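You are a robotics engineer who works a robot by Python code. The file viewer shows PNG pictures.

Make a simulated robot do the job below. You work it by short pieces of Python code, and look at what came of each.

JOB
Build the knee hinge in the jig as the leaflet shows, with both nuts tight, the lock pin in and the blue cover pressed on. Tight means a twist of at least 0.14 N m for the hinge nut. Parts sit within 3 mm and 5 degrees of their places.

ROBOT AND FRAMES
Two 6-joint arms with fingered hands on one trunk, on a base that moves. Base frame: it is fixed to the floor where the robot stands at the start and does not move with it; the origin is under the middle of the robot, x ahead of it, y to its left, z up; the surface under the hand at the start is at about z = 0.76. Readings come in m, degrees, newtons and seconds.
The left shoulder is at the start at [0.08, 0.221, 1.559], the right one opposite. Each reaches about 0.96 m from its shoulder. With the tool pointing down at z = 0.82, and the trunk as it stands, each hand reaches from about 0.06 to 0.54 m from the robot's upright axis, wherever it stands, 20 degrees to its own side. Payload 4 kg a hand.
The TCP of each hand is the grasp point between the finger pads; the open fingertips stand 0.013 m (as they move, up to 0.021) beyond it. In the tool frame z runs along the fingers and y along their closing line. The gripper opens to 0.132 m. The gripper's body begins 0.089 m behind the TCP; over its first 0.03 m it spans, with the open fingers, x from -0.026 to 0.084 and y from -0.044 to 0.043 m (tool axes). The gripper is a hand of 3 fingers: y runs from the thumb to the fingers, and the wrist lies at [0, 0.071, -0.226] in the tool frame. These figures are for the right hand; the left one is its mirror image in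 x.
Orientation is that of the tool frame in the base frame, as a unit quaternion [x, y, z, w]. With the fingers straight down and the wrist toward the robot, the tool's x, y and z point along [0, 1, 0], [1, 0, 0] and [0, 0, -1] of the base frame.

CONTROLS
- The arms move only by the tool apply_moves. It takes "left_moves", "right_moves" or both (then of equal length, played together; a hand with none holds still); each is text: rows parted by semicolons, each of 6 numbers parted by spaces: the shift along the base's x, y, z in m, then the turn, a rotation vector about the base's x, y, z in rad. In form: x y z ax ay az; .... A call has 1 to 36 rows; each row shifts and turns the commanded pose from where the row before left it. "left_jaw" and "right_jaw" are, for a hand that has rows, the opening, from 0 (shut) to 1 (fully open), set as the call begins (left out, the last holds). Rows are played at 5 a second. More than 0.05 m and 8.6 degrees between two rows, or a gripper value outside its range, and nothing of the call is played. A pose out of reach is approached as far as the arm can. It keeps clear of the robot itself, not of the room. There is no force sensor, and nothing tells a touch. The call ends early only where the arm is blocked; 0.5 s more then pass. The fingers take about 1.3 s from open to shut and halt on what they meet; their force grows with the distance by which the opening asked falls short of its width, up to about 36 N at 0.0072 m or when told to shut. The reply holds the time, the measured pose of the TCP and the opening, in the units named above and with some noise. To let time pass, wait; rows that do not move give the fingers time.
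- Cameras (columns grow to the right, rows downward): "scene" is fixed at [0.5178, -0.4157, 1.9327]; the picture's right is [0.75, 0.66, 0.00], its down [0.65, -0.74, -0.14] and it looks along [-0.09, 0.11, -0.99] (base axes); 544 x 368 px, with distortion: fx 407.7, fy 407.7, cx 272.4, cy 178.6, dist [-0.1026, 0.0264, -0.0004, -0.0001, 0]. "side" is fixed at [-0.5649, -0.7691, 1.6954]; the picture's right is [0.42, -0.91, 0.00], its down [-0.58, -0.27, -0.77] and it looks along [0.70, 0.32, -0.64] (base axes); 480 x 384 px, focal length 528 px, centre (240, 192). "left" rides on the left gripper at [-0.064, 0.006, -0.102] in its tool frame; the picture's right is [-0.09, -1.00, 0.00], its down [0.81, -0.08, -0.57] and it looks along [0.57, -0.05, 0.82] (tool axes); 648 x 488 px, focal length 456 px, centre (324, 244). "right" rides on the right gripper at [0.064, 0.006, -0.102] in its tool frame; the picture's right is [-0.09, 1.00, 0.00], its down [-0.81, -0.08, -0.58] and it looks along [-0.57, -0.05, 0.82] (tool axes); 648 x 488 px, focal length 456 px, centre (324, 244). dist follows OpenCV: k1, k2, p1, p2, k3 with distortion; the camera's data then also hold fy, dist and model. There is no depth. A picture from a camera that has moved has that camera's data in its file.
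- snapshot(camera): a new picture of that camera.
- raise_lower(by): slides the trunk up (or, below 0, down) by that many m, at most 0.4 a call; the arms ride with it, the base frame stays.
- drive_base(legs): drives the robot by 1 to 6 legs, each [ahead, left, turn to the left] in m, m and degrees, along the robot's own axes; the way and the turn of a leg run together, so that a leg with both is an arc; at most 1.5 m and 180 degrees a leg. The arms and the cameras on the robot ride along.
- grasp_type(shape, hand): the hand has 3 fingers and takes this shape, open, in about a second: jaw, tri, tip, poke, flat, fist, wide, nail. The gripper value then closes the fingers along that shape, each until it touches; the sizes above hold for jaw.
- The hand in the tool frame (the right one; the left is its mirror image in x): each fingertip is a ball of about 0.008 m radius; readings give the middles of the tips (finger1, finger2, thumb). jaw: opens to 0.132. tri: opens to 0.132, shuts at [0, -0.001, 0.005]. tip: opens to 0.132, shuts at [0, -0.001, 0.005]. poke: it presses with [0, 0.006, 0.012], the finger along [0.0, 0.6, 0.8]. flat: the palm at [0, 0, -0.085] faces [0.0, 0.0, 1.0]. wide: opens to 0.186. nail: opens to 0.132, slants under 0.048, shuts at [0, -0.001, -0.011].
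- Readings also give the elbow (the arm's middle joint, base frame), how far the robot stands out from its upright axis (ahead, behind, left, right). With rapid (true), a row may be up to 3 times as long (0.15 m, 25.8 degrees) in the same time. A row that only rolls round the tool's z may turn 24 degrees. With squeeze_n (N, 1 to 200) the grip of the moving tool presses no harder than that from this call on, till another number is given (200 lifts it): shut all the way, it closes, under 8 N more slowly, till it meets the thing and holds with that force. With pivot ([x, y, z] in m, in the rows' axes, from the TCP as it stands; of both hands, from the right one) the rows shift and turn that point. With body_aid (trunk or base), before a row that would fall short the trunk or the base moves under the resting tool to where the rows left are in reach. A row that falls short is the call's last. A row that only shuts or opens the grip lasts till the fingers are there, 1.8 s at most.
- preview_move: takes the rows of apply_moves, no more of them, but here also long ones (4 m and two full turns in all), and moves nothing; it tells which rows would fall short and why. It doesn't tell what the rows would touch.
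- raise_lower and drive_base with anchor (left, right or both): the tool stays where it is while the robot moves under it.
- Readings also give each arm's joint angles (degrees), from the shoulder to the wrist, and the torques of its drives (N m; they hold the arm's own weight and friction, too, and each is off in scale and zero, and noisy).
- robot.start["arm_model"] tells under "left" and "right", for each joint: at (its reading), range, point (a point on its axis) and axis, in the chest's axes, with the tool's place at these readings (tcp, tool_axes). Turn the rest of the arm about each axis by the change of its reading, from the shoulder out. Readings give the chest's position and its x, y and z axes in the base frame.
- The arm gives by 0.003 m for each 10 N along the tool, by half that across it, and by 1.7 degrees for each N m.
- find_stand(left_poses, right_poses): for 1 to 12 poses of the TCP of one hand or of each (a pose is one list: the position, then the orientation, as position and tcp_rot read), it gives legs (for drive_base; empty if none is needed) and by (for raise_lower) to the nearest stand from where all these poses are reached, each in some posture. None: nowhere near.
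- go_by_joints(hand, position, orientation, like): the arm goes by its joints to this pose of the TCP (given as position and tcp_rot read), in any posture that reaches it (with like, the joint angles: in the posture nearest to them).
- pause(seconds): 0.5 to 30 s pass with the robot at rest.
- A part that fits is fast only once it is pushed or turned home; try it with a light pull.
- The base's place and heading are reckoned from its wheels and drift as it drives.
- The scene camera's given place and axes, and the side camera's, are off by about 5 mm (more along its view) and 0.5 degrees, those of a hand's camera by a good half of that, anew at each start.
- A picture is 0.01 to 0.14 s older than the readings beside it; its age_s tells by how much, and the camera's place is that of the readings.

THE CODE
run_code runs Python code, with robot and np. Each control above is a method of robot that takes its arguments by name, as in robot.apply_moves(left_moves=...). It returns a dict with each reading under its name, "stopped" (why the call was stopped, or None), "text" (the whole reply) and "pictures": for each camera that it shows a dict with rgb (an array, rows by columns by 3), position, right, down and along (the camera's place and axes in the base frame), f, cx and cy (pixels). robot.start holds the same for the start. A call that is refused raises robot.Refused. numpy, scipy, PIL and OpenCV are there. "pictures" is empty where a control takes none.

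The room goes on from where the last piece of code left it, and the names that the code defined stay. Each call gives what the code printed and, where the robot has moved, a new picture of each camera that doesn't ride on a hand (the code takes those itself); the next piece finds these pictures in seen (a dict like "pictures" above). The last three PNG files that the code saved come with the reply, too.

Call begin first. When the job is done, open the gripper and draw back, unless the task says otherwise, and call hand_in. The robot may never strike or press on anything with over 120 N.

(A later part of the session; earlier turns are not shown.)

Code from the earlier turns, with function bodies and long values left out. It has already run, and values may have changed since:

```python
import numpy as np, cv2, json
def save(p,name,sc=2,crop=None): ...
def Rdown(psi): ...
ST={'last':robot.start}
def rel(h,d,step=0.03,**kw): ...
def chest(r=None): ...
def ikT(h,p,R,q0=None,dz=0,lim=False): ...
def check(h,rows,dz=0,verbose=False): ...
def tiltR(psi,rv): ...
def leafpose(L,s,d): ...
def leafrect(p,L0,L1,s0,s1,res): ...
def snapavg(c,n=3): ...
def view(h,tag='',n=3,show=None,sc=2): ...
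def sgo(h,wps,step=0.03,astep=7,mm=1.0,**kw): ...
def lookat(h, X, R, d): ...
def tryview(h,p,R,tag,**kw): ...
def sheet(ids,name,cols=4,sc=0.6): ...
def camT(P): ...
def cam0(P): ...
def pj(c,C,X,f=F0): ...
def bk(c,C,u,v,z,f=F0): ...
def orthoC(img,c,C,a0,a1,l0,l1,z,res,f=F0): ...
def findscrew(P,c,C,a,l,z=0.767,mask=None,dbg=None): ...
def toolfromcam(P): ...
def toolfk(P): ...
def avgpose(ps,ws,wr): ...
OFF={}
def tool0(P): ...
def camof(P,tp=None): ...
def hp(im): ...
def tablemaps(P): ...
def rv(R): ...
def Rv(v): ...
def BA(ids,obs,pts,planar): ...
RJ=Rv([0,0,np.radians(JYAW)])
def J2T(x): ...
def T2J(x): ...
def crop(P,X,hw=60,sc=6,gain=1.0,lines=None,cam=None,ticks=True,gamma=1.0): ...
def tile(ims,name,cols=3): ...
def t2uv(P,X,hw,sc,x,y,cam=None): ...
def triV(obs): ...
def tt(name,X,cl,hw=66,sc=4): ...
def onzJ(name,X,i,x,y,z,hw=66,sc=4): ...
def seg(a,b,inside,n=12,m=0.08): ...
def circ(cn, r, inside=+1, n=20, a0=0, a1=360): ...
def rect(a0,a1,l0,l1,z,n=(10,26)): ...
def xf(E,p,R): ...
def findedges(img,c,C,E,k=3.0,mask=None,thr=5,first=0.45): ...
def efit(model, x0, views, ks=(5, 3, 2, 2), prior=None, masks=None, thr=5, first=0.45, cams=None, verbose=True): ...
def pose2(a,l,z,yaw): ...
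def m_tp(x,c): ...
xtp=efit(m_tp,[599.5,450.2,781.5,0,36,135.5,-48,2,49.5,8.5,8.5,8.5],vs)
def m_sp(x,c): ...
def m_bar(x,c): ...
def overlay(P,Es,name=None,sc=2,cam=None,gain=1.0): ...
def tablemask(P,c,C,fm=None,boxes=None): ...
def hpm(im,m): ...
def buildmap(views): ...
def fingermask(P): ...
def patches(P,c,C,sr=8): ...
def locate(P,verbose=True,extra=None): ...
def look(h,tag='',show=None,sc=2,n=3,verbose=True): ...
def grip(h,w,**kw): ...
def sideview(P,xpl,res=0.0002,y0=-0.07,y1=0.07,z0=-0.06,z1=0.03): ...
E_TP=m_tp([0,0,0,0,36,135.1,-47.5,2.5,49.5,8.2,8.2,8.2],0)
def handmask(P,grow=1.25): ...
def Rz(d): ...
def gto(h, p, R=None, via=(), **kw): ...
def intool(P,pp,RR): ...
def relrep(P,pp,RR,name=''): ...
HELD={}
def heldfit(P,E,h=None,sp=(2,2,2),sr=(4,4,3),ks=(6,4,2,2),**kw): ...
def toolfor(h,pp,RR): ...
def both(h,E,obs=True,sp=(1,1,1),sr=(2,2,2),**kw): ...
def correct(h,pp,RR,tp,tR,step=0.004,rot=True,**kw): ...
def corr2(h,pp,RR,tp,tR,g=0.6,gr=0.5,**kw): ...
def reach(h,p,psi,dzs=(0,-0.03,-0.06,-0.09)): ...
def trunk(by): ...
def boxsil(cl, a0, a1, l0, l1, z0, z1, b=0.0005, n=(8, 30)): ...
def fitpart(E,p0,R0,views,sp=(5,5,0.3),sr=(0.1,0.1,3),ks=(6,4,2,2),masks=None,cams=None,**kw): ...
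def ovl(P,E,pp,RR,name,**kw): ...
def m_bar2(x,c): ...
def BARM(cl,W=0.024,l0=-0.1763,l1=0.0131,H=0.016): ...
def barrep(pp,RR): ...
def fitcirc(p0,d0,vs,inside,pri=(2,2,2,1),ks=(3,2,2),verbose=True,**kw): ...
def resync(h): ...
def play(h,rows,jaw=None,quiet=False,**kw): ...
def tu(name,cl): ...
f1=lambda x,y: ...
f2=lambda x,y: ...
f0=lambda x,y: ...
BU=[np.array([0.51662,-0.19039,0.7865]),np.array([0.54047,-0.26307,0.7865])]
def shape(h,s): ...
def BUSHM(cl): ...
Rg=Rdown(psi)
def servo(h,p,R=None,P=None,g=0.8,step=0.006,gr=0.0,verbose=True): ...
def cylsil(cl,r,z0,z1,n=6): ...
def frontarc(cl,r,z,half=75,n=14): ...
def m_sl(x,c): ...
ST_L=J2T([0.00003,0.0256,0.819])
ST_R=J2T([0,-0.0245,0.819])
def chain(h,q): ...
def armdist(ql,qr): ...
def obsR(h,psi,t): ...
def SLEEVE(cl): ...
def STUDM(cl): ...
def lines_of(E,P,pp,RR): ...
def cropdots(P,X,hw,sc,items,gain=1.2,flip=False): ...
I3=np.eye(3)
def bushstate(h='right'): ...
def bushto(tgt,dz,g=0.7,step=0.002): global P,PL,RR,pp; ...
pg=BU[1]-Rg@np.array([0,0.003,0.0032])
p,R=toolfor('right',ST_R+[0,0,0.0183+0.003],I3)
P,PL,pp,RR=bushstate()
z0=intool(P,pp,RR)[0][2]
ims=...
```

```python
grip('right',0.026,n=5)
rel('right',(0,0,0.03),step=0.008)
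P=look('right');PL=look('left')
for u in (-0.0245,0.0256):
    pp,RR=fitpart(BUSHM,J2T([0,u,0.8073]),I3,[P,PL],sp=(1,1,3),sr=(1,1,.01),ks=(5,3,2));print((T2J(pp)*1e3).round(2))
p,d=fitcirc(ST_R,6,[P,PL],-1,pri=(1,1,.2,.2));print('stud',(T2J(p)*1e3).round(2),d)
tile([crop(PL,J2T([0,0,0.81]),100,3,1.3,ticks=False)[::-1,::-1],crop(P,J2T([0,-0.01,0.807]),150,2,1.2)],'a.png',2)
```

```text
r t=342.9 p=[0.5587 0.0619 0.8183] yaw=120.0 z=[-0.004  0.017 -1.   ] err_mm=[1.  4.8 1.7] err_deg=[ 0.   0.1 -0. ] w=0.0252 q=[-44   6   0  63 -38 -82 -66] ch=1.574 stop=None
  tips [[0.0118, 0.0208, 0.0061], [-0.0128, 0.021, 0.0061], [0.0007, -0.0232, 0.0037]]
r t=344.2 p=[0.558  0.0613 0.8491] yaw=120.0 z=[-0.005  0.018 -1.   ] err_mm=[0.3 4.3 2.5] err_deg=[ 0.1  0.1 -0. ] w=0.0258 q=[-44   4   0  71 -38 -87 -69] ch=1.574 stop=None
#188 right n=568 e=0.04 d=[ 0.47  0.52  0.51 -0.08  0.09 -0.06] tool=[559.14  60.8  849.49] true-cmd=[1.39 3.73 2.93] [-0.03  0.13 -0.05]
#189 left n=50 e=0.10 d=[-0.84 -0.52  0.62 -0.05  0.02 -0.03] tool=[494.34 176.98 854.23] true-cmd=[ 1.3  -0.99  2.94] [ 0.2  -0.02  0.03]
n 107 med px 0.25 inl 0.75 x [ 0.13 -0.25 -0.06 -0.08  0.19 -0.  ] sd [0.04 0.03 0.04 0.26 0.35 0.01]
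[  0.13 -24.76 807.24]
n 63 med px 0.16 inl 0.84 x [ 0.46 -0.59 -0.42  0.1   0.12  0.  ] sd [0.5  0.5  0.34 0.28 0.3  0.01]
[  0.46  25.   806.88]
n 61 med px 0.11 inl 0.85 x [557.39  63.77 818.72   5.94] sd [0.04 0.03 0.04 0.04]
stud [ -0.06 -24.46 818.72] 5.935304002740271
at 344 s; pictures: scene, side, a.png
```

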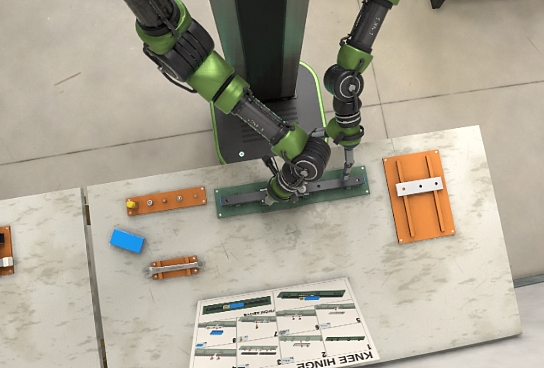

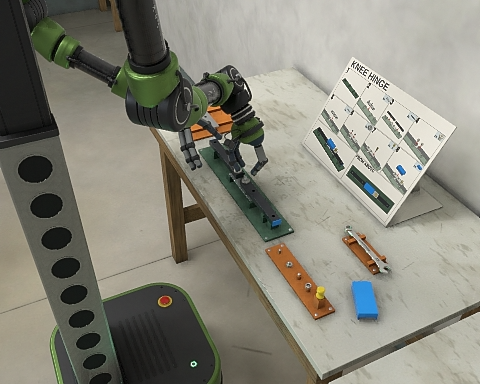

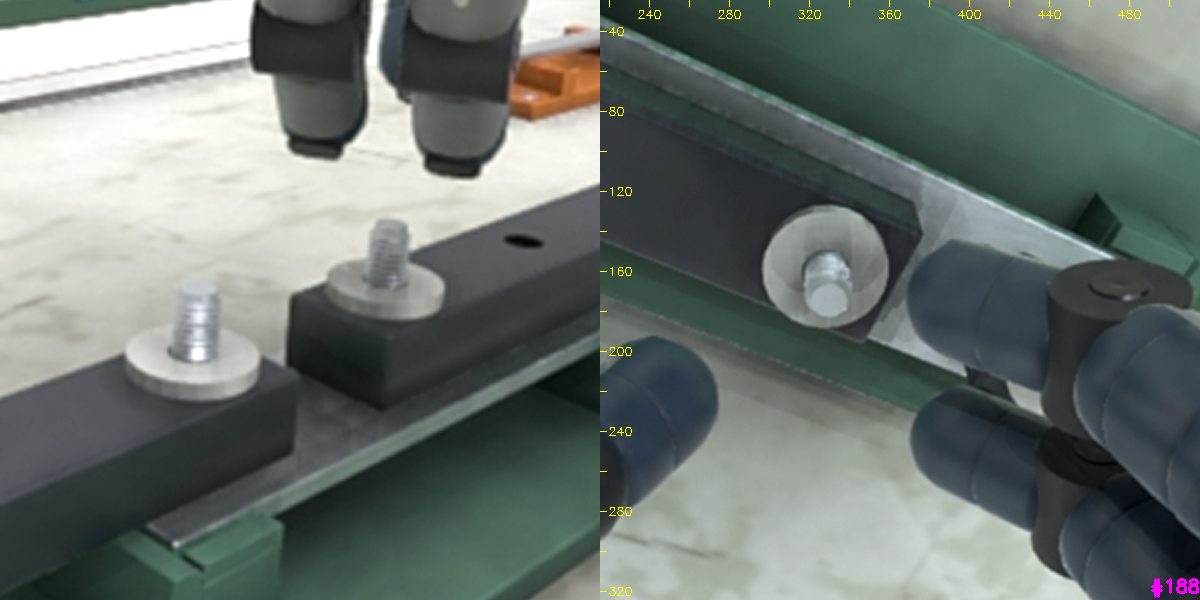

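```python
sgo('right',[((0.555,0.05,0.875),120),((0.52,-0.15,0.89),120)])
grip('right',0.132,n=3,quiet=True)
TP0=pose2(*xtp[:4])
OFF['left']=np.array([0.002,-0.0003,0.002])
sgo('left',[((0.52,0.24,0.89),obsR('left',-125,15)),((0.57,0.30,0.88),-80),((0.62,0.34,0.85),-20),((0.62,0.38,0.85),60),((0.60,0.44,0.84),150)])
grip('left',0.044,n=6)
pg=TP0[0]+[0,0,0.002]
gto('left',pg+[0,0,0.03],180.35)
P=look('left');pp,RR=fitpart(E_TP,*TP0,[P],sp=(5,5,1));relrep(P,pp,RR)
d=pp-P['tool'][0];rel('left',(d[0],d[1],d[2]+0.013),step=0.01);P=look('left');pp,RR=fitpart(E_TP,*TP0,[P],sp=(5,5,1));relrep(P,pp,RR)
d=pp-P['tool'][0];rel('left',(d[0]*.6,d[1]*.6,d[2]+0.0022),step=0.004);P=look('left');pp,RR=fitpart(E_TP,*TP0,[P],sp=(5,5,1));relrep(P,pp,RR)
ovl(P,E_TP,pp,RR,'a.png')
```

```text
r t=346.4 p=[ 0.5204 -0.1491  0.893 ] yaw=120.1 z=[ 0.  0. -1.] err_mm=[0.4 0.9 3. ] err_deg=[ 0.  -0.   0.1] w=0.0258 q=[-15 -20   0 101 -40 -74 -96] ch=1.573 stop=None
  tips [[0.0124, 0.073, 0.0055], [-0.0115, 0.0741, 0.0051], [-0.0009, -0.0752, 0.0045]]
l t=358.4 p=[0.6013 0.4391 0.8433] yaw=150.1 z=[ 0.004  0.002 -1.   ] err_mm=[ 1.3 -0.9  3.3] err_deg=[ 0.1 -0.2  0.1] w=0.1317 q=[ 32  -3   0  77  41 -60 101] ch=1.574 stop=None
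l t=361.4 p=[0.6012 0.4393 0.8435] yaw=150.0 z=[ 0.003  0.    -1.   ] err_mm=[ 1.2 -0.7  3.5] err_deg=[ 0.  -0.2  0. ] w=0.0436 q=[ 32  -3   0  77  41 -60 101] ch=1.574 stop=None
  tips [[-0.0122, 0.0299, 0.0051], [0.0128, 0.0289, 0.005], [0.0001, -0.0322, 0.0041]]
l t=363.0 p=[0.5983 0.4499 0.8138] yaw=-179.3 z=[ 0.  0. -1.] err_mm=[ 0.9 -0.2  1.5] err_deg=[-0.  -0.   0.3] w=0.0436 q=[ 30  -4   0  74  31 -37 132] ch=1.574 stop=None
#190 left n=35 e=0.05 d=[-0.08 -0.71  0.34 -0.01  0.02  0.01] tool=[598.76 449.54 814.76] true-cmd=[ 1.39 -0.59  2.48] [0.03 0.04 0.27]
n 101 med px 0.16 inl 0.96 x [ 0.13 -0.54 -0.33  0.16 -0.01 -0.04] sd [0.02 0.04 0.1  0.07 0.1  0.03]
 part-tool(T) mm [  0.73  -0.25 -32.81] in tool [ 0.28 -0.75 32.81] part rot [ 0.16 -0.01  0.31] tool yaw -179.38
l t=363.9 p=[0.5979 0.449  0.7949] yaw=-179.4 z=[ 0.  0. -1.] err_mm=[-0.2 -0.9  2.4] err_deg=[-0.  -0.   0.2] w=0.0436 q=[ 30  -3   0  68  34 -34 128] ch=1.574 stop=None
#191 left n=6 e=0.06 d=[-0.33 -0.39  0.5  -0.02  0.   -0.01] tool=[598.74 448.84 795.35] true-cmd=[ 0.64 -1.04  2.88] [0.06 0.01 0.14]
n 104 med px 0.22 inl 0.91 x [ 0.24 -0.62 -0.08  0.19 -0.01 -0.11] sd [0.02 0.04 0.08 0.06 0.1  0.03]
 part-tool(T) mm [  0.87   0.37 -13.16] in tool [-0.34 -0.88 13.16] part rot [ 0.19 -0.02  0.24] tool yaw -179.51
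l t=364.8 p=[0.5976 0.4491 0.7834] yaw=-179.4 z=[ 0.  0. -1.] err_mm=[-1.1 -1.   1.9] err_deg=[-0.  -0.   0.2] w=0.0436 q=[ 30  -2   0  65  36 -32 126] ch=1.574 stop=None
#192 left n=3 e=0.01 d=[-0.08 -0.05  0.08 -0.    0.   -0.  ] tool=[599.42 449.52 784.04] true-cmd=[ 0.79 -0.57  2.53] [0.1  0.06 0.11]
n 108 med px 0.22 inl 0.75 x [ 0.2  -0.94 -0.24 -0.09  0.03 -0.13] sd [0.01 0.04 0.07 0.06 0.1  0.02]
 part-tool(T) mm [ 0.15 -0.63 -2.  ] in tool [ 0.63 -0.15  2.  ] part rot [-0.09  0.03  0.23] tool yaw -179.54
at 365 s; pictures: scene, side, a.png
```

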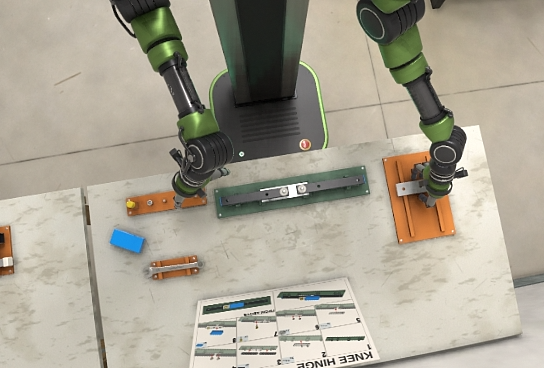

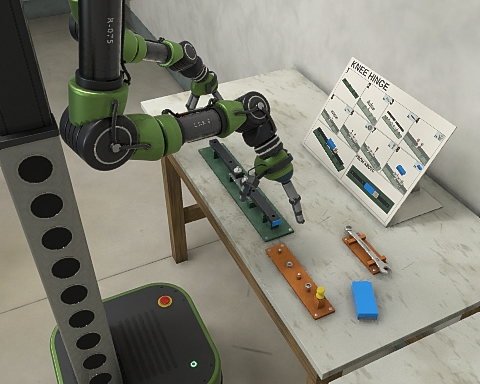

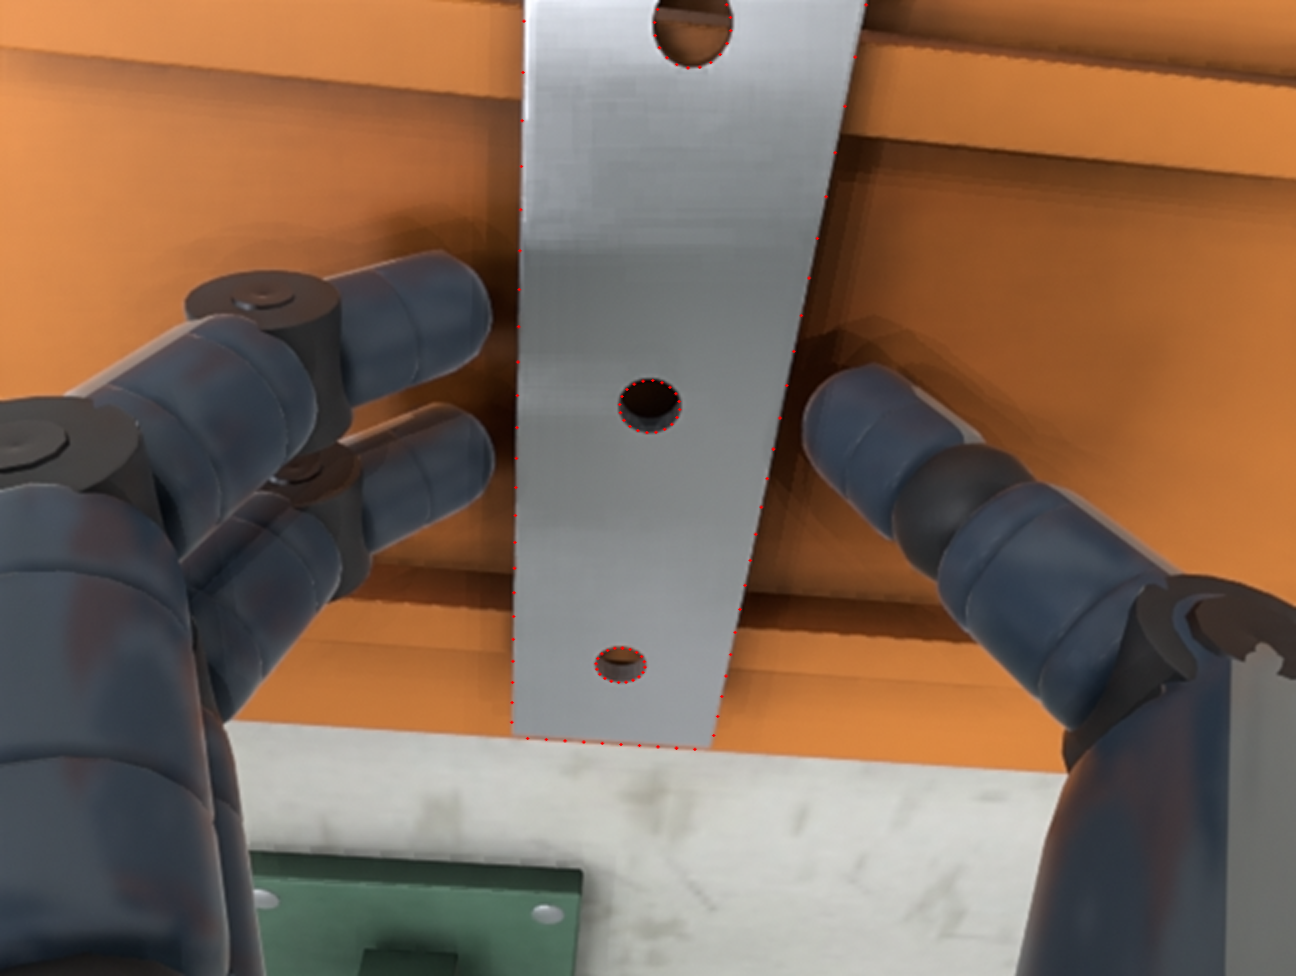

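```python
grip('left',0,n=6,squeeze_n=6);grip('left',0,n=4,squeeze_n=15)
P=look('left');pp,RR=fitpart(E_TP,*TP0,[P],sp=(5,5,2),sr=(2,2,2));relrep(P,pp,RR);HELD['left']=intool(P,pp,RR)
rel('left',(0,0,0.010),step=0.003);P=look('left');pp,RR=heldfit(P,E_TP,sp=(1,1,1))
rel('left',(0,0,0.04),step=0.008);P=look('left');pp,RR=heldfit(P,E_TP,sp=(1,1,1))
assert abs(np.degrees(rv(RR))[:2]).max()<3
TPJ=(J2T([0,-0.02195,0.8113]),RJ@Rz(180))
p,R=toolfor('left',TPJ[0]+[0,0,0.028],TPJ[1]);print(p,np.degrees(rv(R@Rdown(0).T)))
gto('left',p,R,via=[((0.62,0.36,0.85),120),((0.63,0.26,0.85),60),((0.62,0.14,0.845),R)],step=0.02,astep=6)
p,R=lookat('right',J2T([0,-0.005,0.815]),obsR('right',138,22),0.25);print(p)
q,e=ikT('right',p,R);print(q,armdist(ST['last']['left_joint angles'],q))
sgo('right',[(p+[0,-0.03,0.02],R),(p,R)])
pp,RR,vs=both('left',E_TP)
ovl(vs[0],E_TP,pp,RR,'a.png');ovl(vs[1],E_TP,pp,RR,'b.png')
```

```text
l t=366.8 p=[0.5974 0.4489 0.7831] yaw=-179.4 z=[ 0.  0. -1.] err_mm=[-1.2 -1.2  1.6] err_deg=[-0.  -0.   0.2] w=0.0331 q=[ 30  -1   0  65  36 -32 126] ch=1.574 stop=None
  tips [[-0.0118, 0.0238, 0.0051], [0.0122, 0.024, 0.0041], [0.0009, -0.0251, 0.0035]]
l t=367.7 p=[0.5973 0.449  0.783 ] yaw=-179.4 z=[ 0.  0. -1.] err_mm=[-1.3 -1.1  1.5] err_deg=[-0.  -0.   0.2] w=0.0324 q=[ 30  -1   0  65  36 -32 126] ch=1.574 stop=None
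  tips [[-0.0121, 0.0229, 0.005], [0.0121, 0.0228, 0.0053], [0.0, -0.023, 0.0027]]
#193 left n=3 e=0.02 d=[-0.19  0.05 -0.08  0.    0.   -0.01] tool=[599.19 449.59 783.68] true-cmd=[ 0.57 -0.51  2.17] [0.1  0.07 0.13]
n 96 med px 0.18 inl 0.81 x [ 0.05 -0.97 -0.09 -0.16 -0.2   0.06] sd [0.02 0.04 0.09 0.06 0.27 0.02]
 part-tool(T) mm [ 0.23 -0.73 -1.5 ] in tool [ 0.74 -0.22  1.49] part rot [-0.16 -0.2   0.41] tool yaw -179.52
l t=368.9 p=[0.599  0.4511 0.7935] yaw=-179.4 z=[ 0.  0. -1.] err_mm=[0.4 1.  2. ] err_deg=[-0.  -0.   0.2] w=0.0324 q=[ 30  -2   0  68  34 -34 128] ch=1.574 stop=None
#194 left n=3 e=0.03 d=[-0.22 -0.12  0.21 -0.01  0.   -0.01] tool=[599.63 450.1  793.87] true-cmd=[1.01 0.   2.36] [0.15 0.04 0.2 ]
n 96 med px 0.22 inl 0.75 x [-0.04  0.03 -0.04  0.48 -0.46  0.02] sd [0.02 0.04 0.1  0.07 0.25 0.02]
 part-tool(T) mm [ 0.18 -0.7  -1.54] in tool [ 0.71 -0.18  1.53] part rot [ 0.37 -0.7   0.5 ] tool yaw -179.45
l t=370.4 p=[0.6001 0.449  0.836 ] yaw=-179.4 z=[ 0.001  0.002 -1.   ] err_mm=[ 1.5 -1.1  4.5] err_deg=[ 0.1 -0.   0.2] w=0.0324 q=[ 30  -6   0  79  28 -40 134] ch=1.574 stop=None
#195 left n=130 e=0.04 d=[-0.13 -0.11  0.25 -0.02  0.03  0.  ] tool=[600.41 449.66 834.77] true-cmd=[ 1.79 -0.43  3.26] [0.15 0.03 0.17]
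n 95 med px 0.29 inl 0.68 x [ 0.06 -0.1  -0.39 -0.24 -0.02 -0.07] sd [0.02 0.04 0.1  0.07 0.28 0.02]
 part-tool(T) mm [ 0.24 -0.8  -1.93] in tool [ 0.81 -0.24  1.92] part rot [ 0.14 -0.73  0.4 ] tool yaw -179.48
[0.5577 0.0655 0.8412] [-0.0186 -0.7583  0.4523]
l t=378.3 p=[0.5561 0.0624 0.8418] yaw=0.8 z=[ 0.007  0.001 -1.   ] err_mm=[ 0.4 -3.3  2.6] err_deg=[0.1 0.4 0.4] w=0.0326 q=[ -31   14    0   56   20 -104   31] ch=1.572 stop=None
[0.478  0.0048 0.8811]
[-49.0684 -26.531    0.     100.731  -46.6863 -62.7652 -62.8359] 0.14694280170082533
r t=380.3 p=[0.4803 0.0065 0.8834] yaw=138.1 z=[ 0.252  0.277 -0.927] err_mm=[2.4 1.7 2.3] err_deg=[-0.2 -0.1  0.1] w=0.1310 q=[-50 -27   0 101 -47 -64 -62] ch=1.572 stop=None
n 196 med px 0.26 inl 0.79 x [ 0.02 -0.12  0.19 -0.6   0.66 -0.25] sd [0.02 0.03 0.03 0.03 0.13 0.02]
  part in J [ -0.77 -24.39 839.81] rot [  -1.53   -1.   -179.91] in tool [ 0.69 -0.22  1.73] true-cmd [ 1.24 -2.63  2.32] n [205, 183]
at 380 s; pictures: scene, side, a.png, b.png
```

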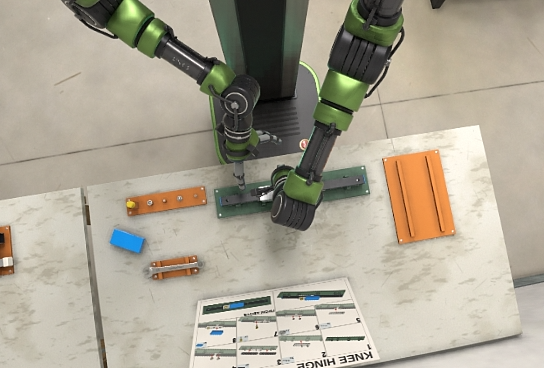

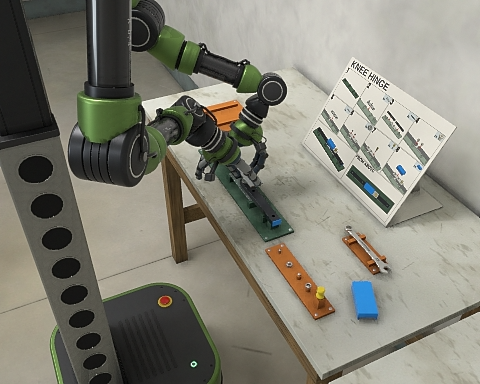

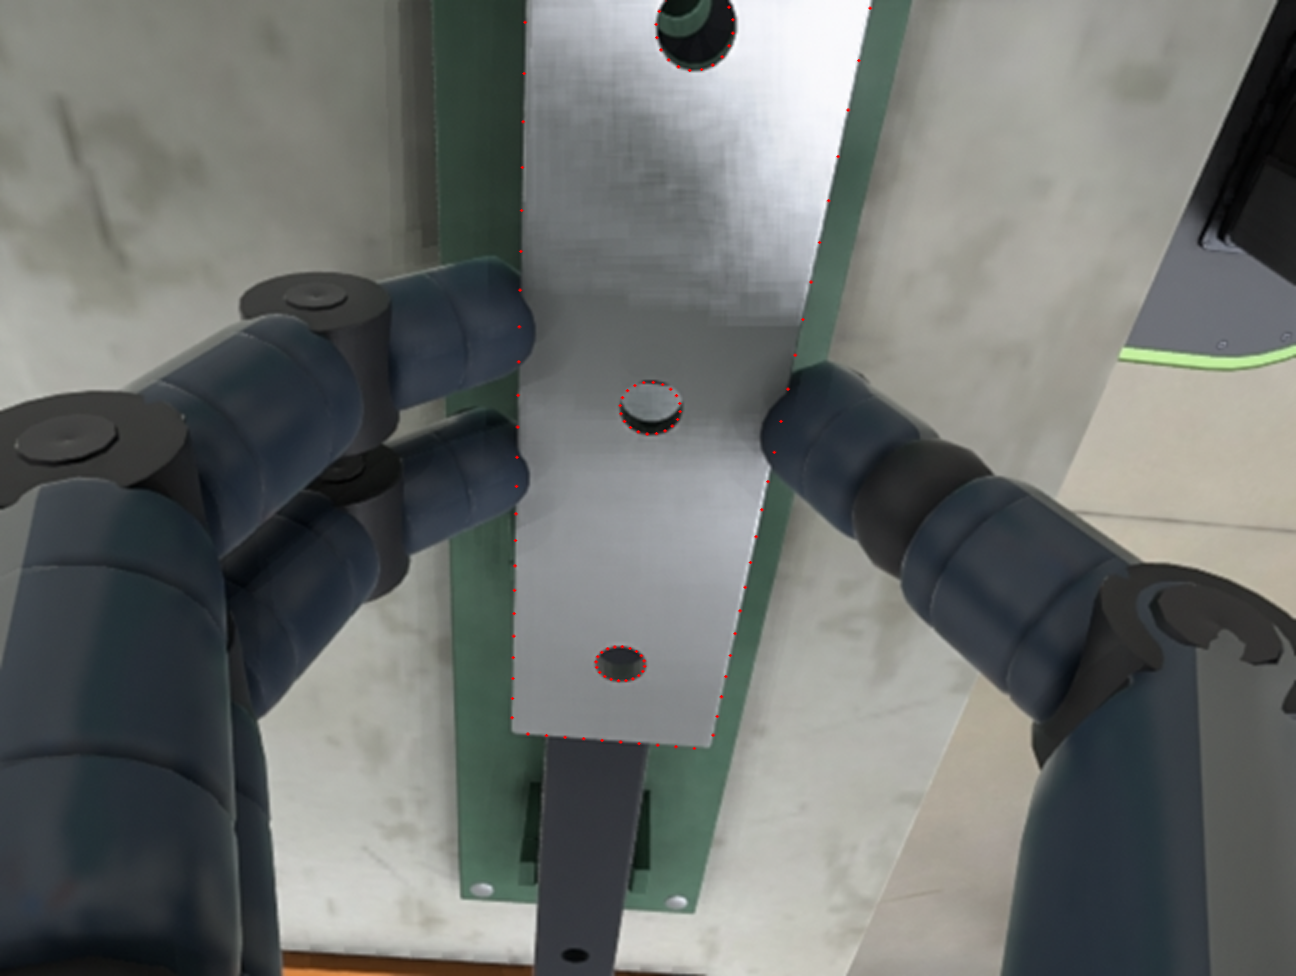

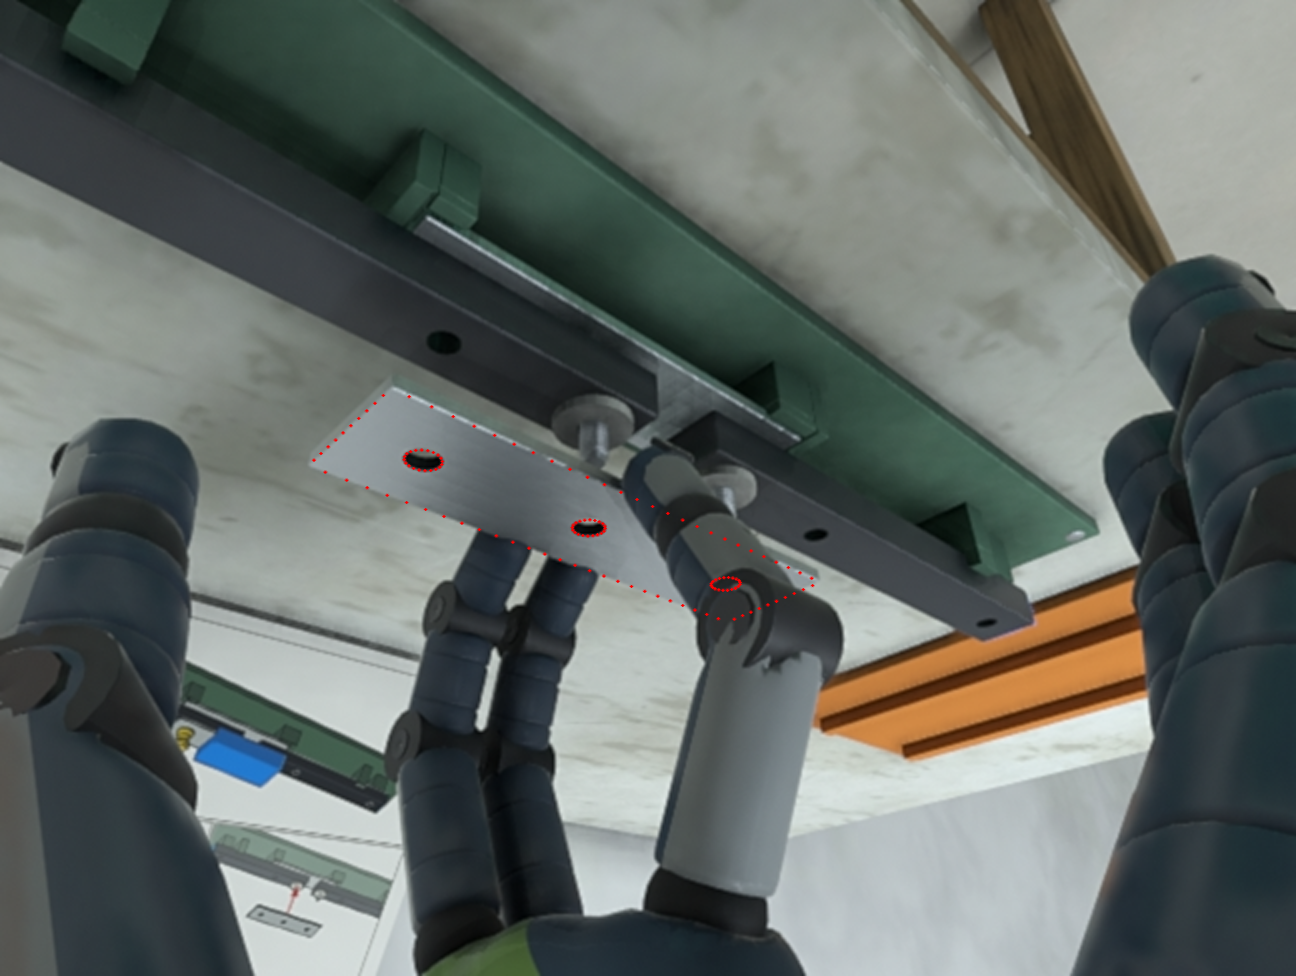

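```python
def tprep(pp,RR): print('   holes (bottom) minus studs',((T2J(pp+RR@[0,-0.0475,-0.004])-T2J(ST_L))*1e3).round(2),((T2J(pp+RR@[0,0.0025,-0.004])-T2J(ST_R))*1e3).round(2))
for dz,g,gr in ((0.020,0.9,0.7),(0.0155,0.6,0.4),(0.0132,0.5,0.0)):
    corr2('left',pp,RR,TPJ[0]+[0,0,dz],TPJ[1],g=g,gr=gr,step=0.003);pp,RR,vs=both('left',E_TP);tprep(pp,RR)
ovl(vs[0],E_TP,pp,RR,'a.png');ovl(vs[1],E_TP,pp,RR,'b.png')
```

```text
n 193 med px 0.23 inl 0.76 x [-0.05  0.04 -0.15  0.02 -0.7  -0.  ] sd [0.02 0.03 0.03 0.03 0.14 0.02]
  part in J [ -0.65 -21.41 830.98] rot [ -1.01   0.33 179.56] in tool [ 0.73 -0.27  1.88] true-cmd [ 0.7  -1.88  2.14] n [182, 201]
   holes (bottom) minus studs [-0.27  0.48  7.8 ] [-0.62  0.58  7.98]
n 189 med px 0.19 inl 0.78 x [ 0.01 -0.04  0.03  0.03  0.24  0.01] sd [0.02 0.03 0.03 0.03 0.14 0.02]
  part in J [  0.53 -21.65 827.24] rot [   0.57   -0.24 -179.92] in tool [ 0.69 -0.25  1.85] true-cmd [ 1.47 -1.75  2.56] n [175, 214]
   holes (bottom) minus studs [0.46 0.24 4.11] [0.56 0.34 4.25]
n 185 med px 0.21 inl 0.82 x [-0.01  0.    0.   -0.02 -0.12 -0.  ] sd [0.02 0.03 0.03 0.03 0.15 0.02]
  part in J [ -0.88 -21.66 824.23] rot [   0.7    -0.24 -179.94] in tool [ 0.7  -0.26  1.85] true-cmd [ 0.33 -1.62  2.28] n [162, 217]
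   holes (bottom) minus studs [-0.93  0.23  1.11] [-0.85  0.33  1.24]
at 384 s; pictures: scene, side, a.png, b.png
```

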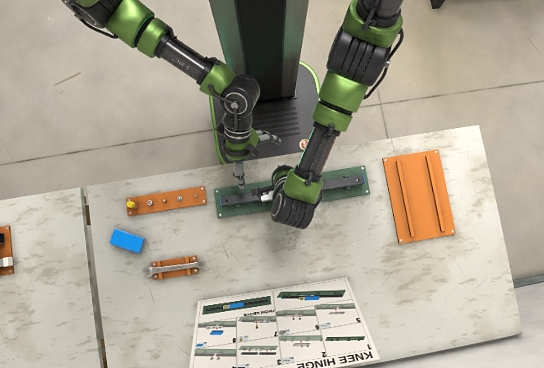

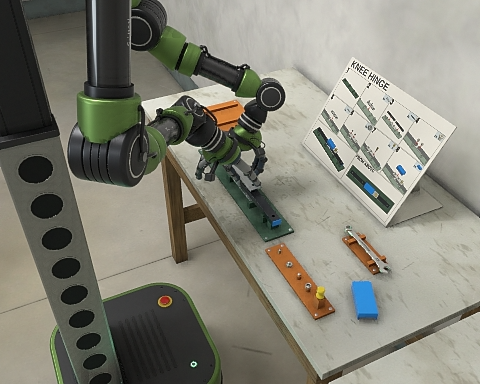

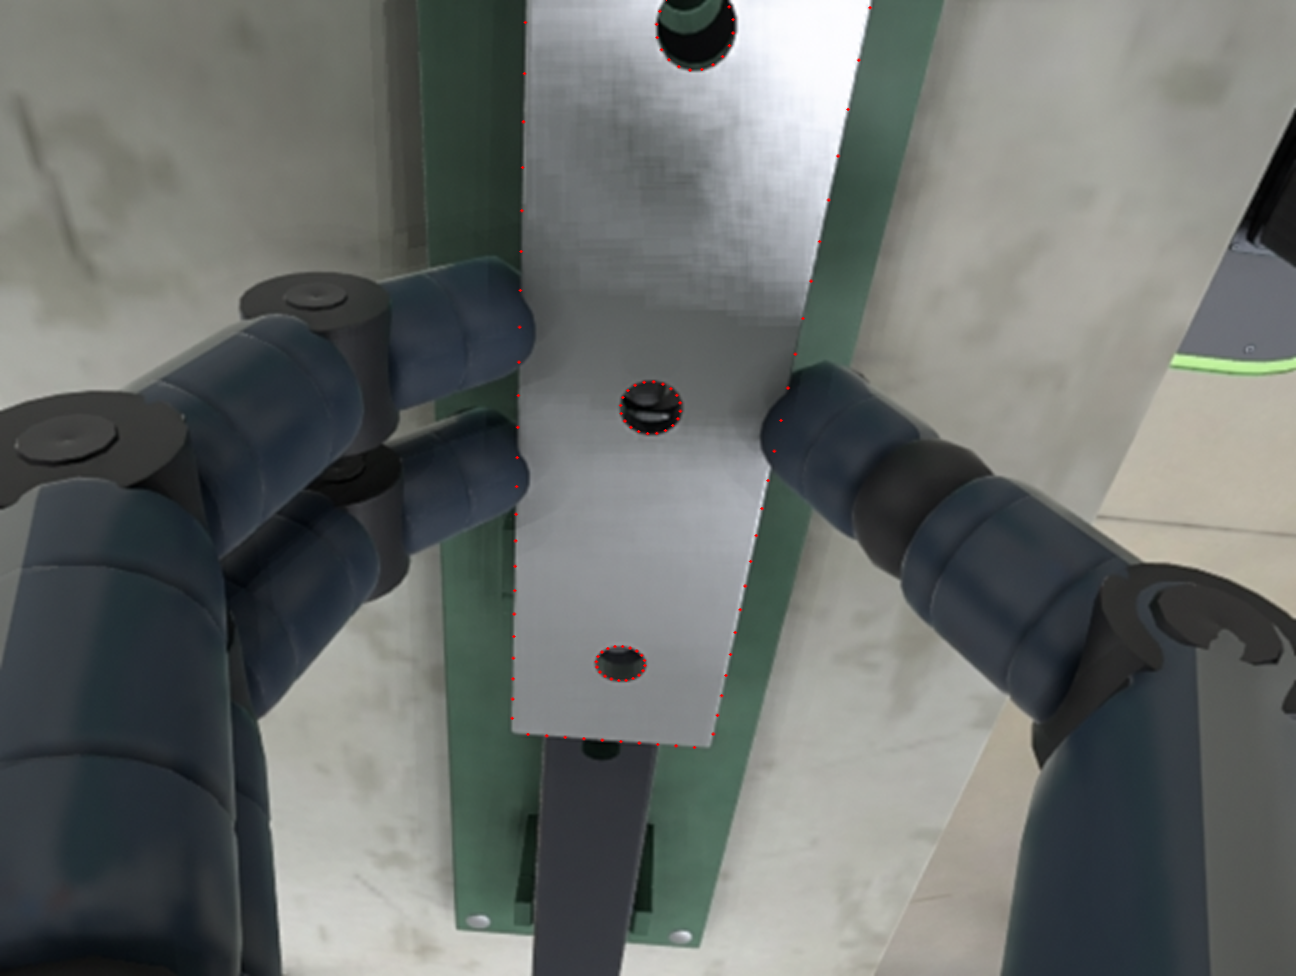

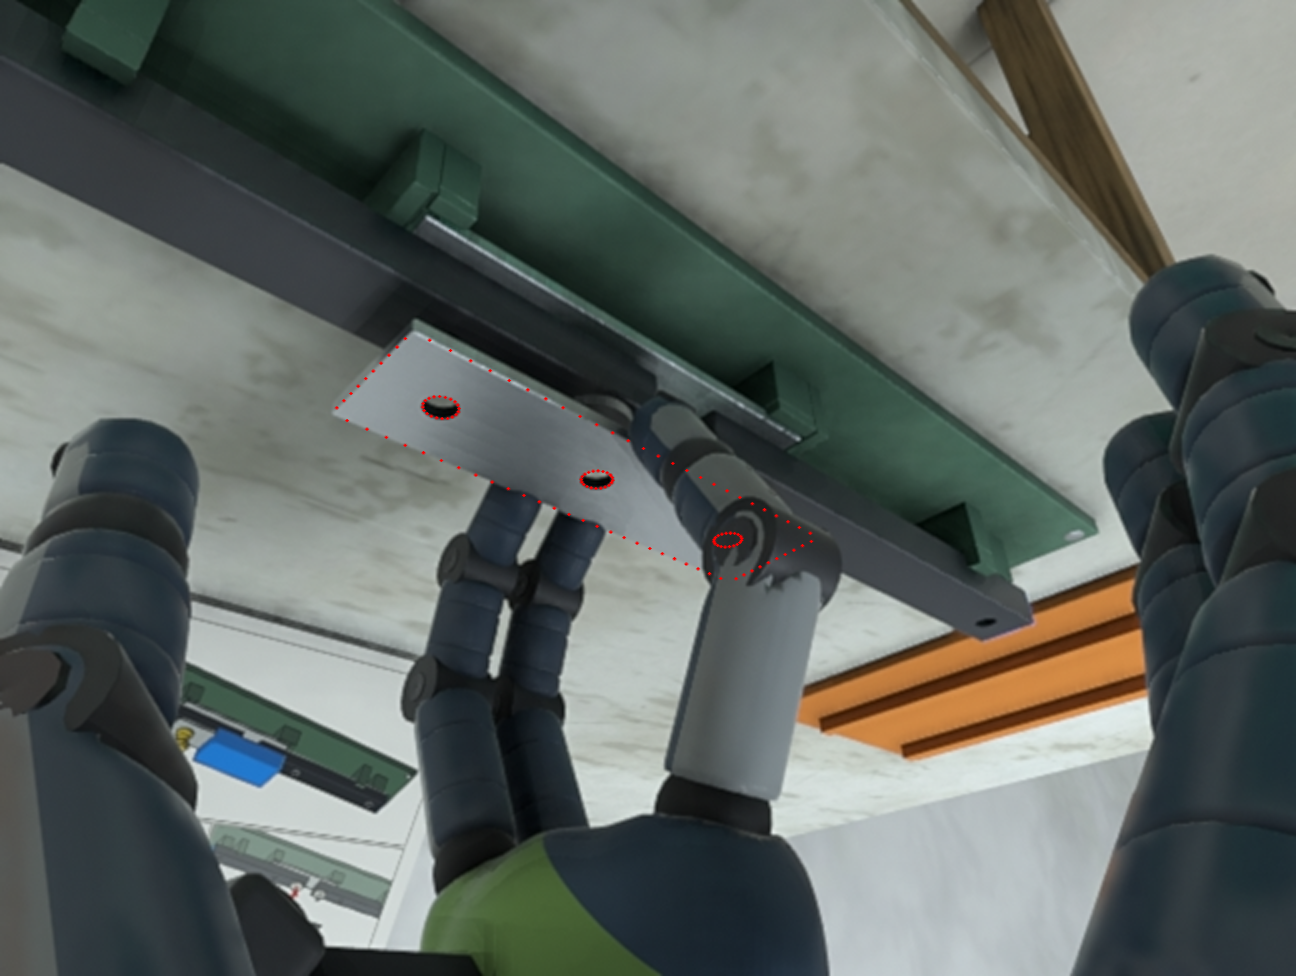

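```python
rel('left',(0.00045,-0.0001,-0.0006),quiet=True);pp,RR,vs=both('left',E_TP);tprep(pp,RR)
e=T2J(pp)-T2J(TPJ[0])
if np.hypot(e[0],e[1])<0.0007:
    rel('left',(-e[0]*.4,-e[1]*.4,-0.003),step=0.001,quiet=True);pp,RR,vs=both('left',E_TP);tprep(pp,RR)
tile([cropdots(vs[0],pp+RR@[0,-0.02,0],120,3,[(E_TP,pp,RR,(255,0,0))]),cropdots(vs[1],pp,120,3,[(E_TP,pp,RR,(255,0,0))],flip=True)],'a.png',2)
```

```text
n 187 med px 0.19 inl 0.81 x [ 0.    0.04 -0.07  0.04  0.18 -0.01] sd [0.01 0.03 0.03 0.03 0.14 0.02]
  part in J [  0.1  -21.35 824.09] rot [   0.43   -0.21 -179.94] in tool [ 0.74 -0.26  1.92] true-cmd [ 0.85 -1.25  2.81] n [156, 221]
   holes (bottom) minus studs [0.04 0.54 0.98] [0.12 0.64 1.1 ]
n 190 med px 0.16 inl 0.79 x [ 0.01 -0.16  0.1   0.    0.01  0.06] sd [0.02 0.03 0.03 0.03 0.14 0.02]
  part in J [  0.12 -21.35 821.15] rot [   0.44   -0.21 -179.86] in tool [ 0.58 -0.24  1.81] true-cmd [ 0.9  -0.85  2.76] n [155, 224]
   holes (bottom) minus studs [-0.01  0.54 -1.97] [ 0.14  0.64 -1.85]
at 385 s; pictures: scene, side, a.png
```

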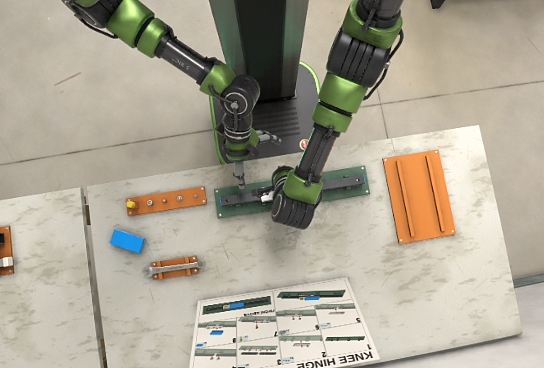

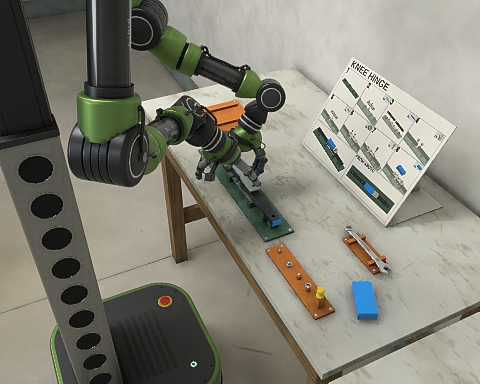

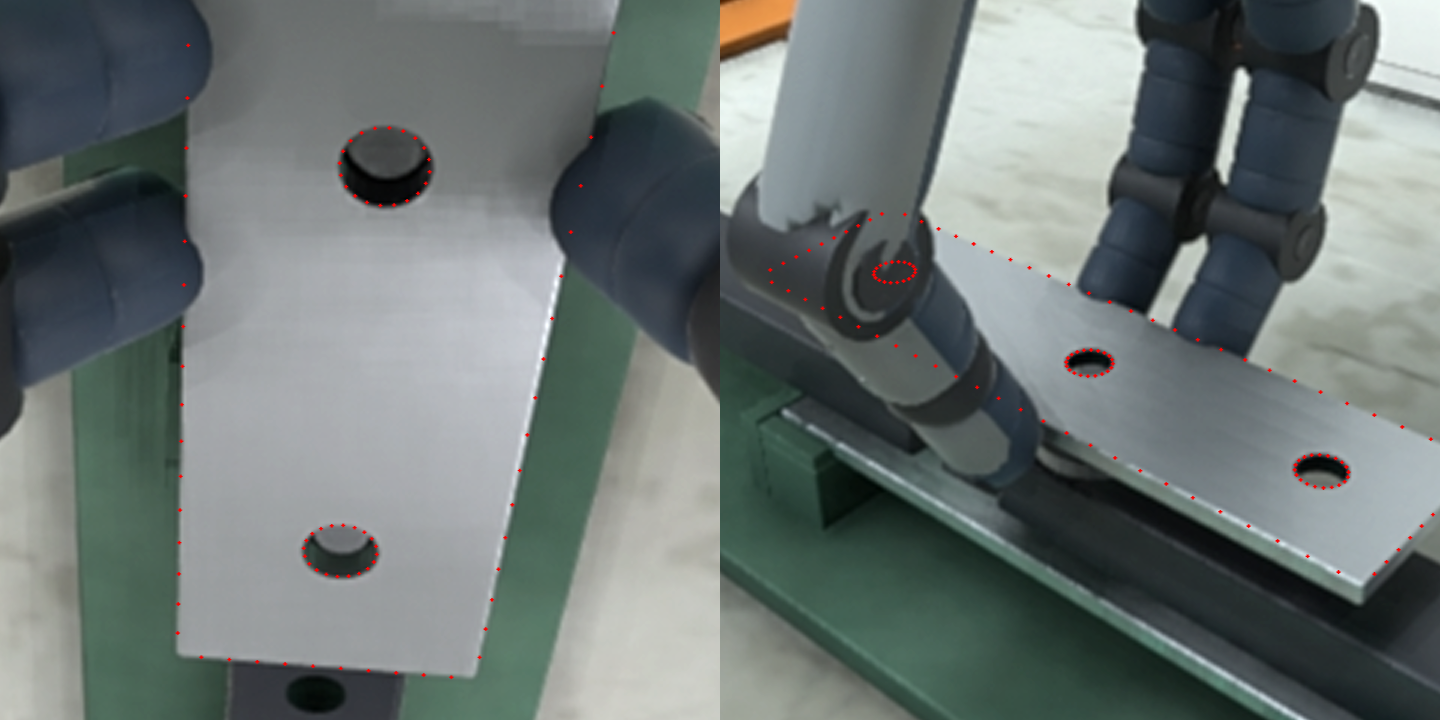

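```python
z0=HELD['left'][0][2]
for d in ((0,-0.0005,-0.0035),(0,0,-0.004),None):
    if d is None: d=(0,0,TPJ[0][2]-pp[2]-0.0003)
    rel('left',d,step=0.0012,quiet=True);pp,RR,vs=both('left',E_TP);tprep(pp,RR)
    if abs(HELD['left'][0][2]-z0)>0.0007: print('shift');break
tile([cropdots(vs[0],pp+RR@[0,-0.02,0],120,3,[(E_TP,pp,RR,(255,0,0))]),cropdots(vs[1],pp,120,3,[(E_TP,pp,RR,(255,0,0))],flip=True)],'a.png',2)
```

```text
n 183 med px 0.25 inl 0.71 x [-0.19  0.05 -0.1  -0.13 -0.1   0.07] sd [0.02 0.03 0.03 0.03 0.15 0.02]
  part in J [ -0.37 -21.8  817.13] rot [   0.58   -0.39 -179.79] in tool [ 0.63 -0.43  1.9 ] true-cmd [ 0.6  -0.85  2.34] n [142, 230]
   holes (bottom) minus studs [-0.55  0.08 -6.08] [-0.34  0.18 -5.86]
n 179 med px 0.24 inl 0.68 x [-0.4   0.07 -0.27 -0.3  -0.69  0.02] sd [0.02 0.03 0.03 0.03 0.16 0.02]
  part in J [ -0.34 -21.69 812.62] rot [   1.67   -0.93 -179.76] in tool [ 0.71 -0.84  2.16] true-cmd [ 1.03 -0.82  2.1 ] n [122, 228]
   holes (bottom) minus studs [ -0.48   0.16 -10.87] [ -0.26   0.27 -10.35]
n 191 med px 0.25 inl 0.69 x [ 0.05 -0.09  0.14  0.62  0.05 -0.02] sd [0.02 0.03 0.03 0.03 0.15 0.02]
  part in J [ -0.44 -21.98 811.35] rot [   1.58    0.08 -179.82] in tool [ 0.62 -0.79  2.02] true-cmd [ 0.88 -1.02  2.31] n [119, 229]
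   holes (bottom) minus studs [ -0.54  -0.08 -11.61] [ -0.37   0.03 -11.65]
at 388 s; pictures: scene, side, a.png
```

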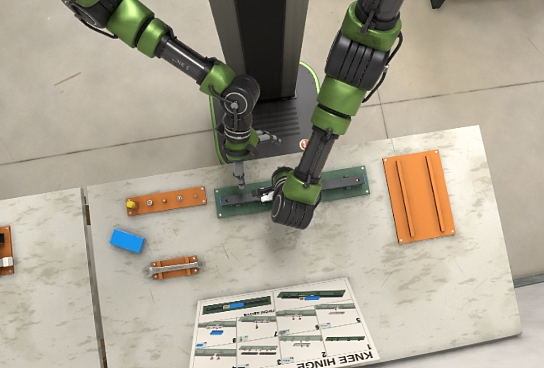

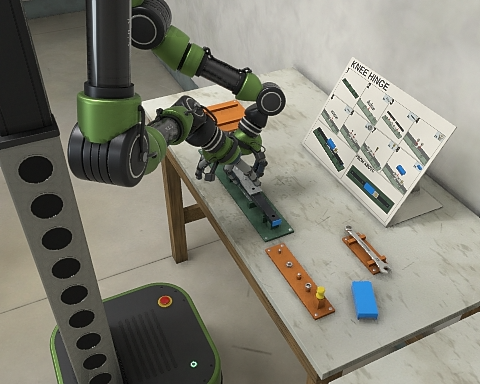

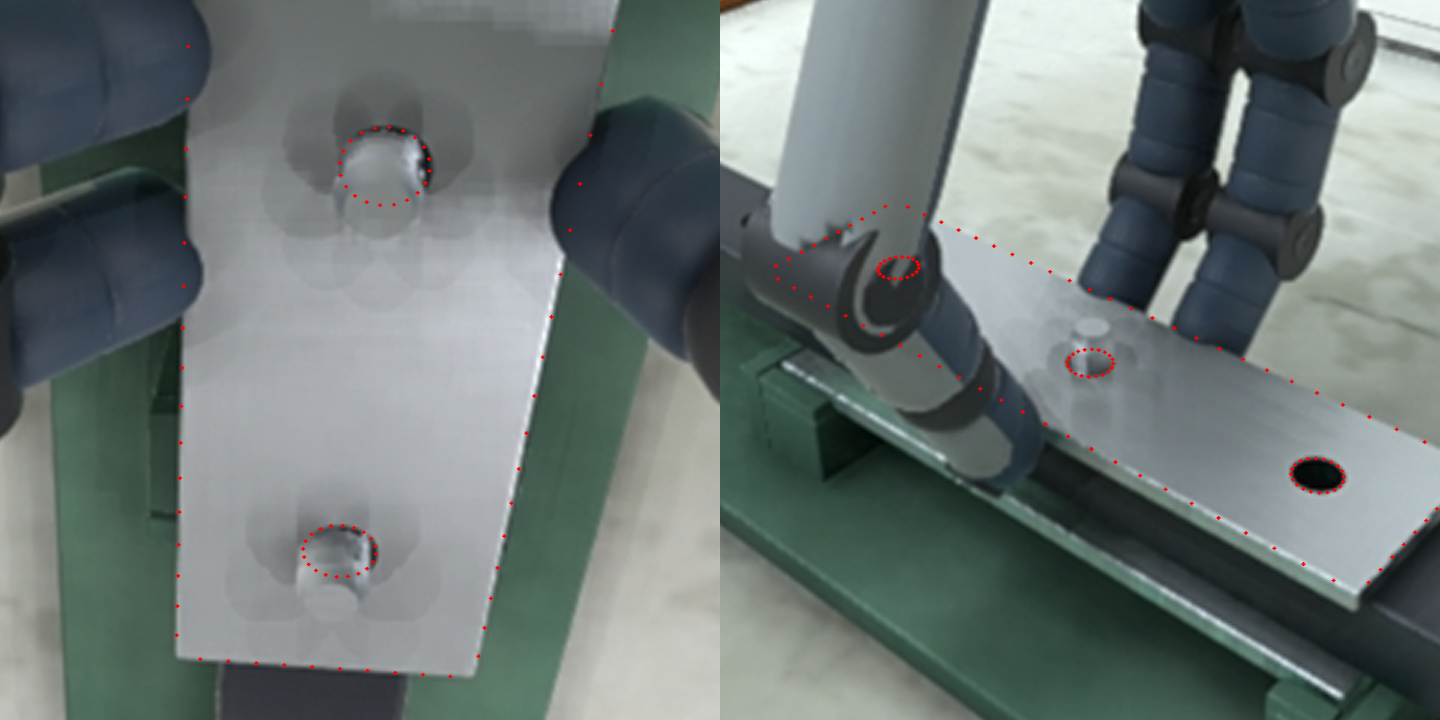

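```python
rel('left',(0.0007,0,-0.0002),quiet=True);pp,RR,vs=both('left',E_TP);tprep(pp,RR)
grip('left',0.046,n=5)
rel('left',(0,0,0.04),step=0.01)
P=look('left');PR=look('right')
pp,RR=fitpart(E_TP,pp,TPJ[1],[P,PR],sp=(1,1,1),sr=(1,1,1));print((T2J(pp)*1e3).round(2),np.degrees(rv(TPJ[1].T@RR)),(T2J(pp+RR@[0,0.0495,0])*1e3).round(2));TPF=(pp,RR)
ovl(P,E_TP,pp,RR,'a.png');save(PR['rgb'][::-1,::-1],'b.png',2)
```

```text
n 182 med px 0.28 inl 0.69 x [-0.   -0.13  0.12 -0.04  0.12  0.12] sd [0.02 0.04 0.03 0.03 0.15 0.02]
  part in J [ -0.08 -22.15 811.47] rot [   1.35    0.09 -179.68] in tool [ 0.49 -0.79  1.91] true-cmd [ 0.55 -1.06  2.51] n [119, 227]
   holes (bottom) minus studs [ -0.31  -0.24 -11.49] [ -0.01  -0.14 -11.53]
l t=390.5 p=[0.558  0.0649 0.8133] yaw=0.8 z=[ 0.024  0.004 -1.   ] err_mm=[ 0.5 -1.8  2.4] err_deg=[-0.3 -0.2  0.3] w=0.0456 q=[-31  17   0  47  19 -98  29] ch=1.572 stop=None
  tips [[-0.0119, 0.0305, 0.0059], [0.0119, 0.0315, 0.005], [0.0, -0.0317, 0.004]]
l t=391.8 p=[0.5569 0.0658 0.8538] yaw=0.7 z=[ 0.024  0.004 -1.   ] err_mm=[-0.6 -0.9  2.9] err_deg=[-0.3 -0.2  0.1] w=0.0456 q=[ -31   12    0   61   20 -106   32] ch=1.572 stop=None
#216 left n=275 e=0.07 d=[-0.74 -0.3  -0.16 -0.06 -0.01  0.11] tool=[557.71  65.65 853.26] true-cmd=[ 0.14 -0.99  2.39] [-0.15 -0.18  0.19]
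#217 right n=249 e=0.06 d=[ 0.58  0.04  0.22  0.01 -0.01 -0.05] tool=[480.09   7.   883.24] true-cmd=[2.12 2.2  2.13] [-0.01 -0.04  0.02]
n 198 med px 0.26 inl 0.79 x [ 0.18 -0.13 -0.39  0.08 -0.25  0.23] sd [0.02 0.04 0.04 0.04 0.14 0.03]
[  0.1  -22.28 811.07] [-0.0777  0.2462  0.2302] [  0.3  -71.78 811.01]
at 392 s; pictures: scene, side, a.png, b.png
```

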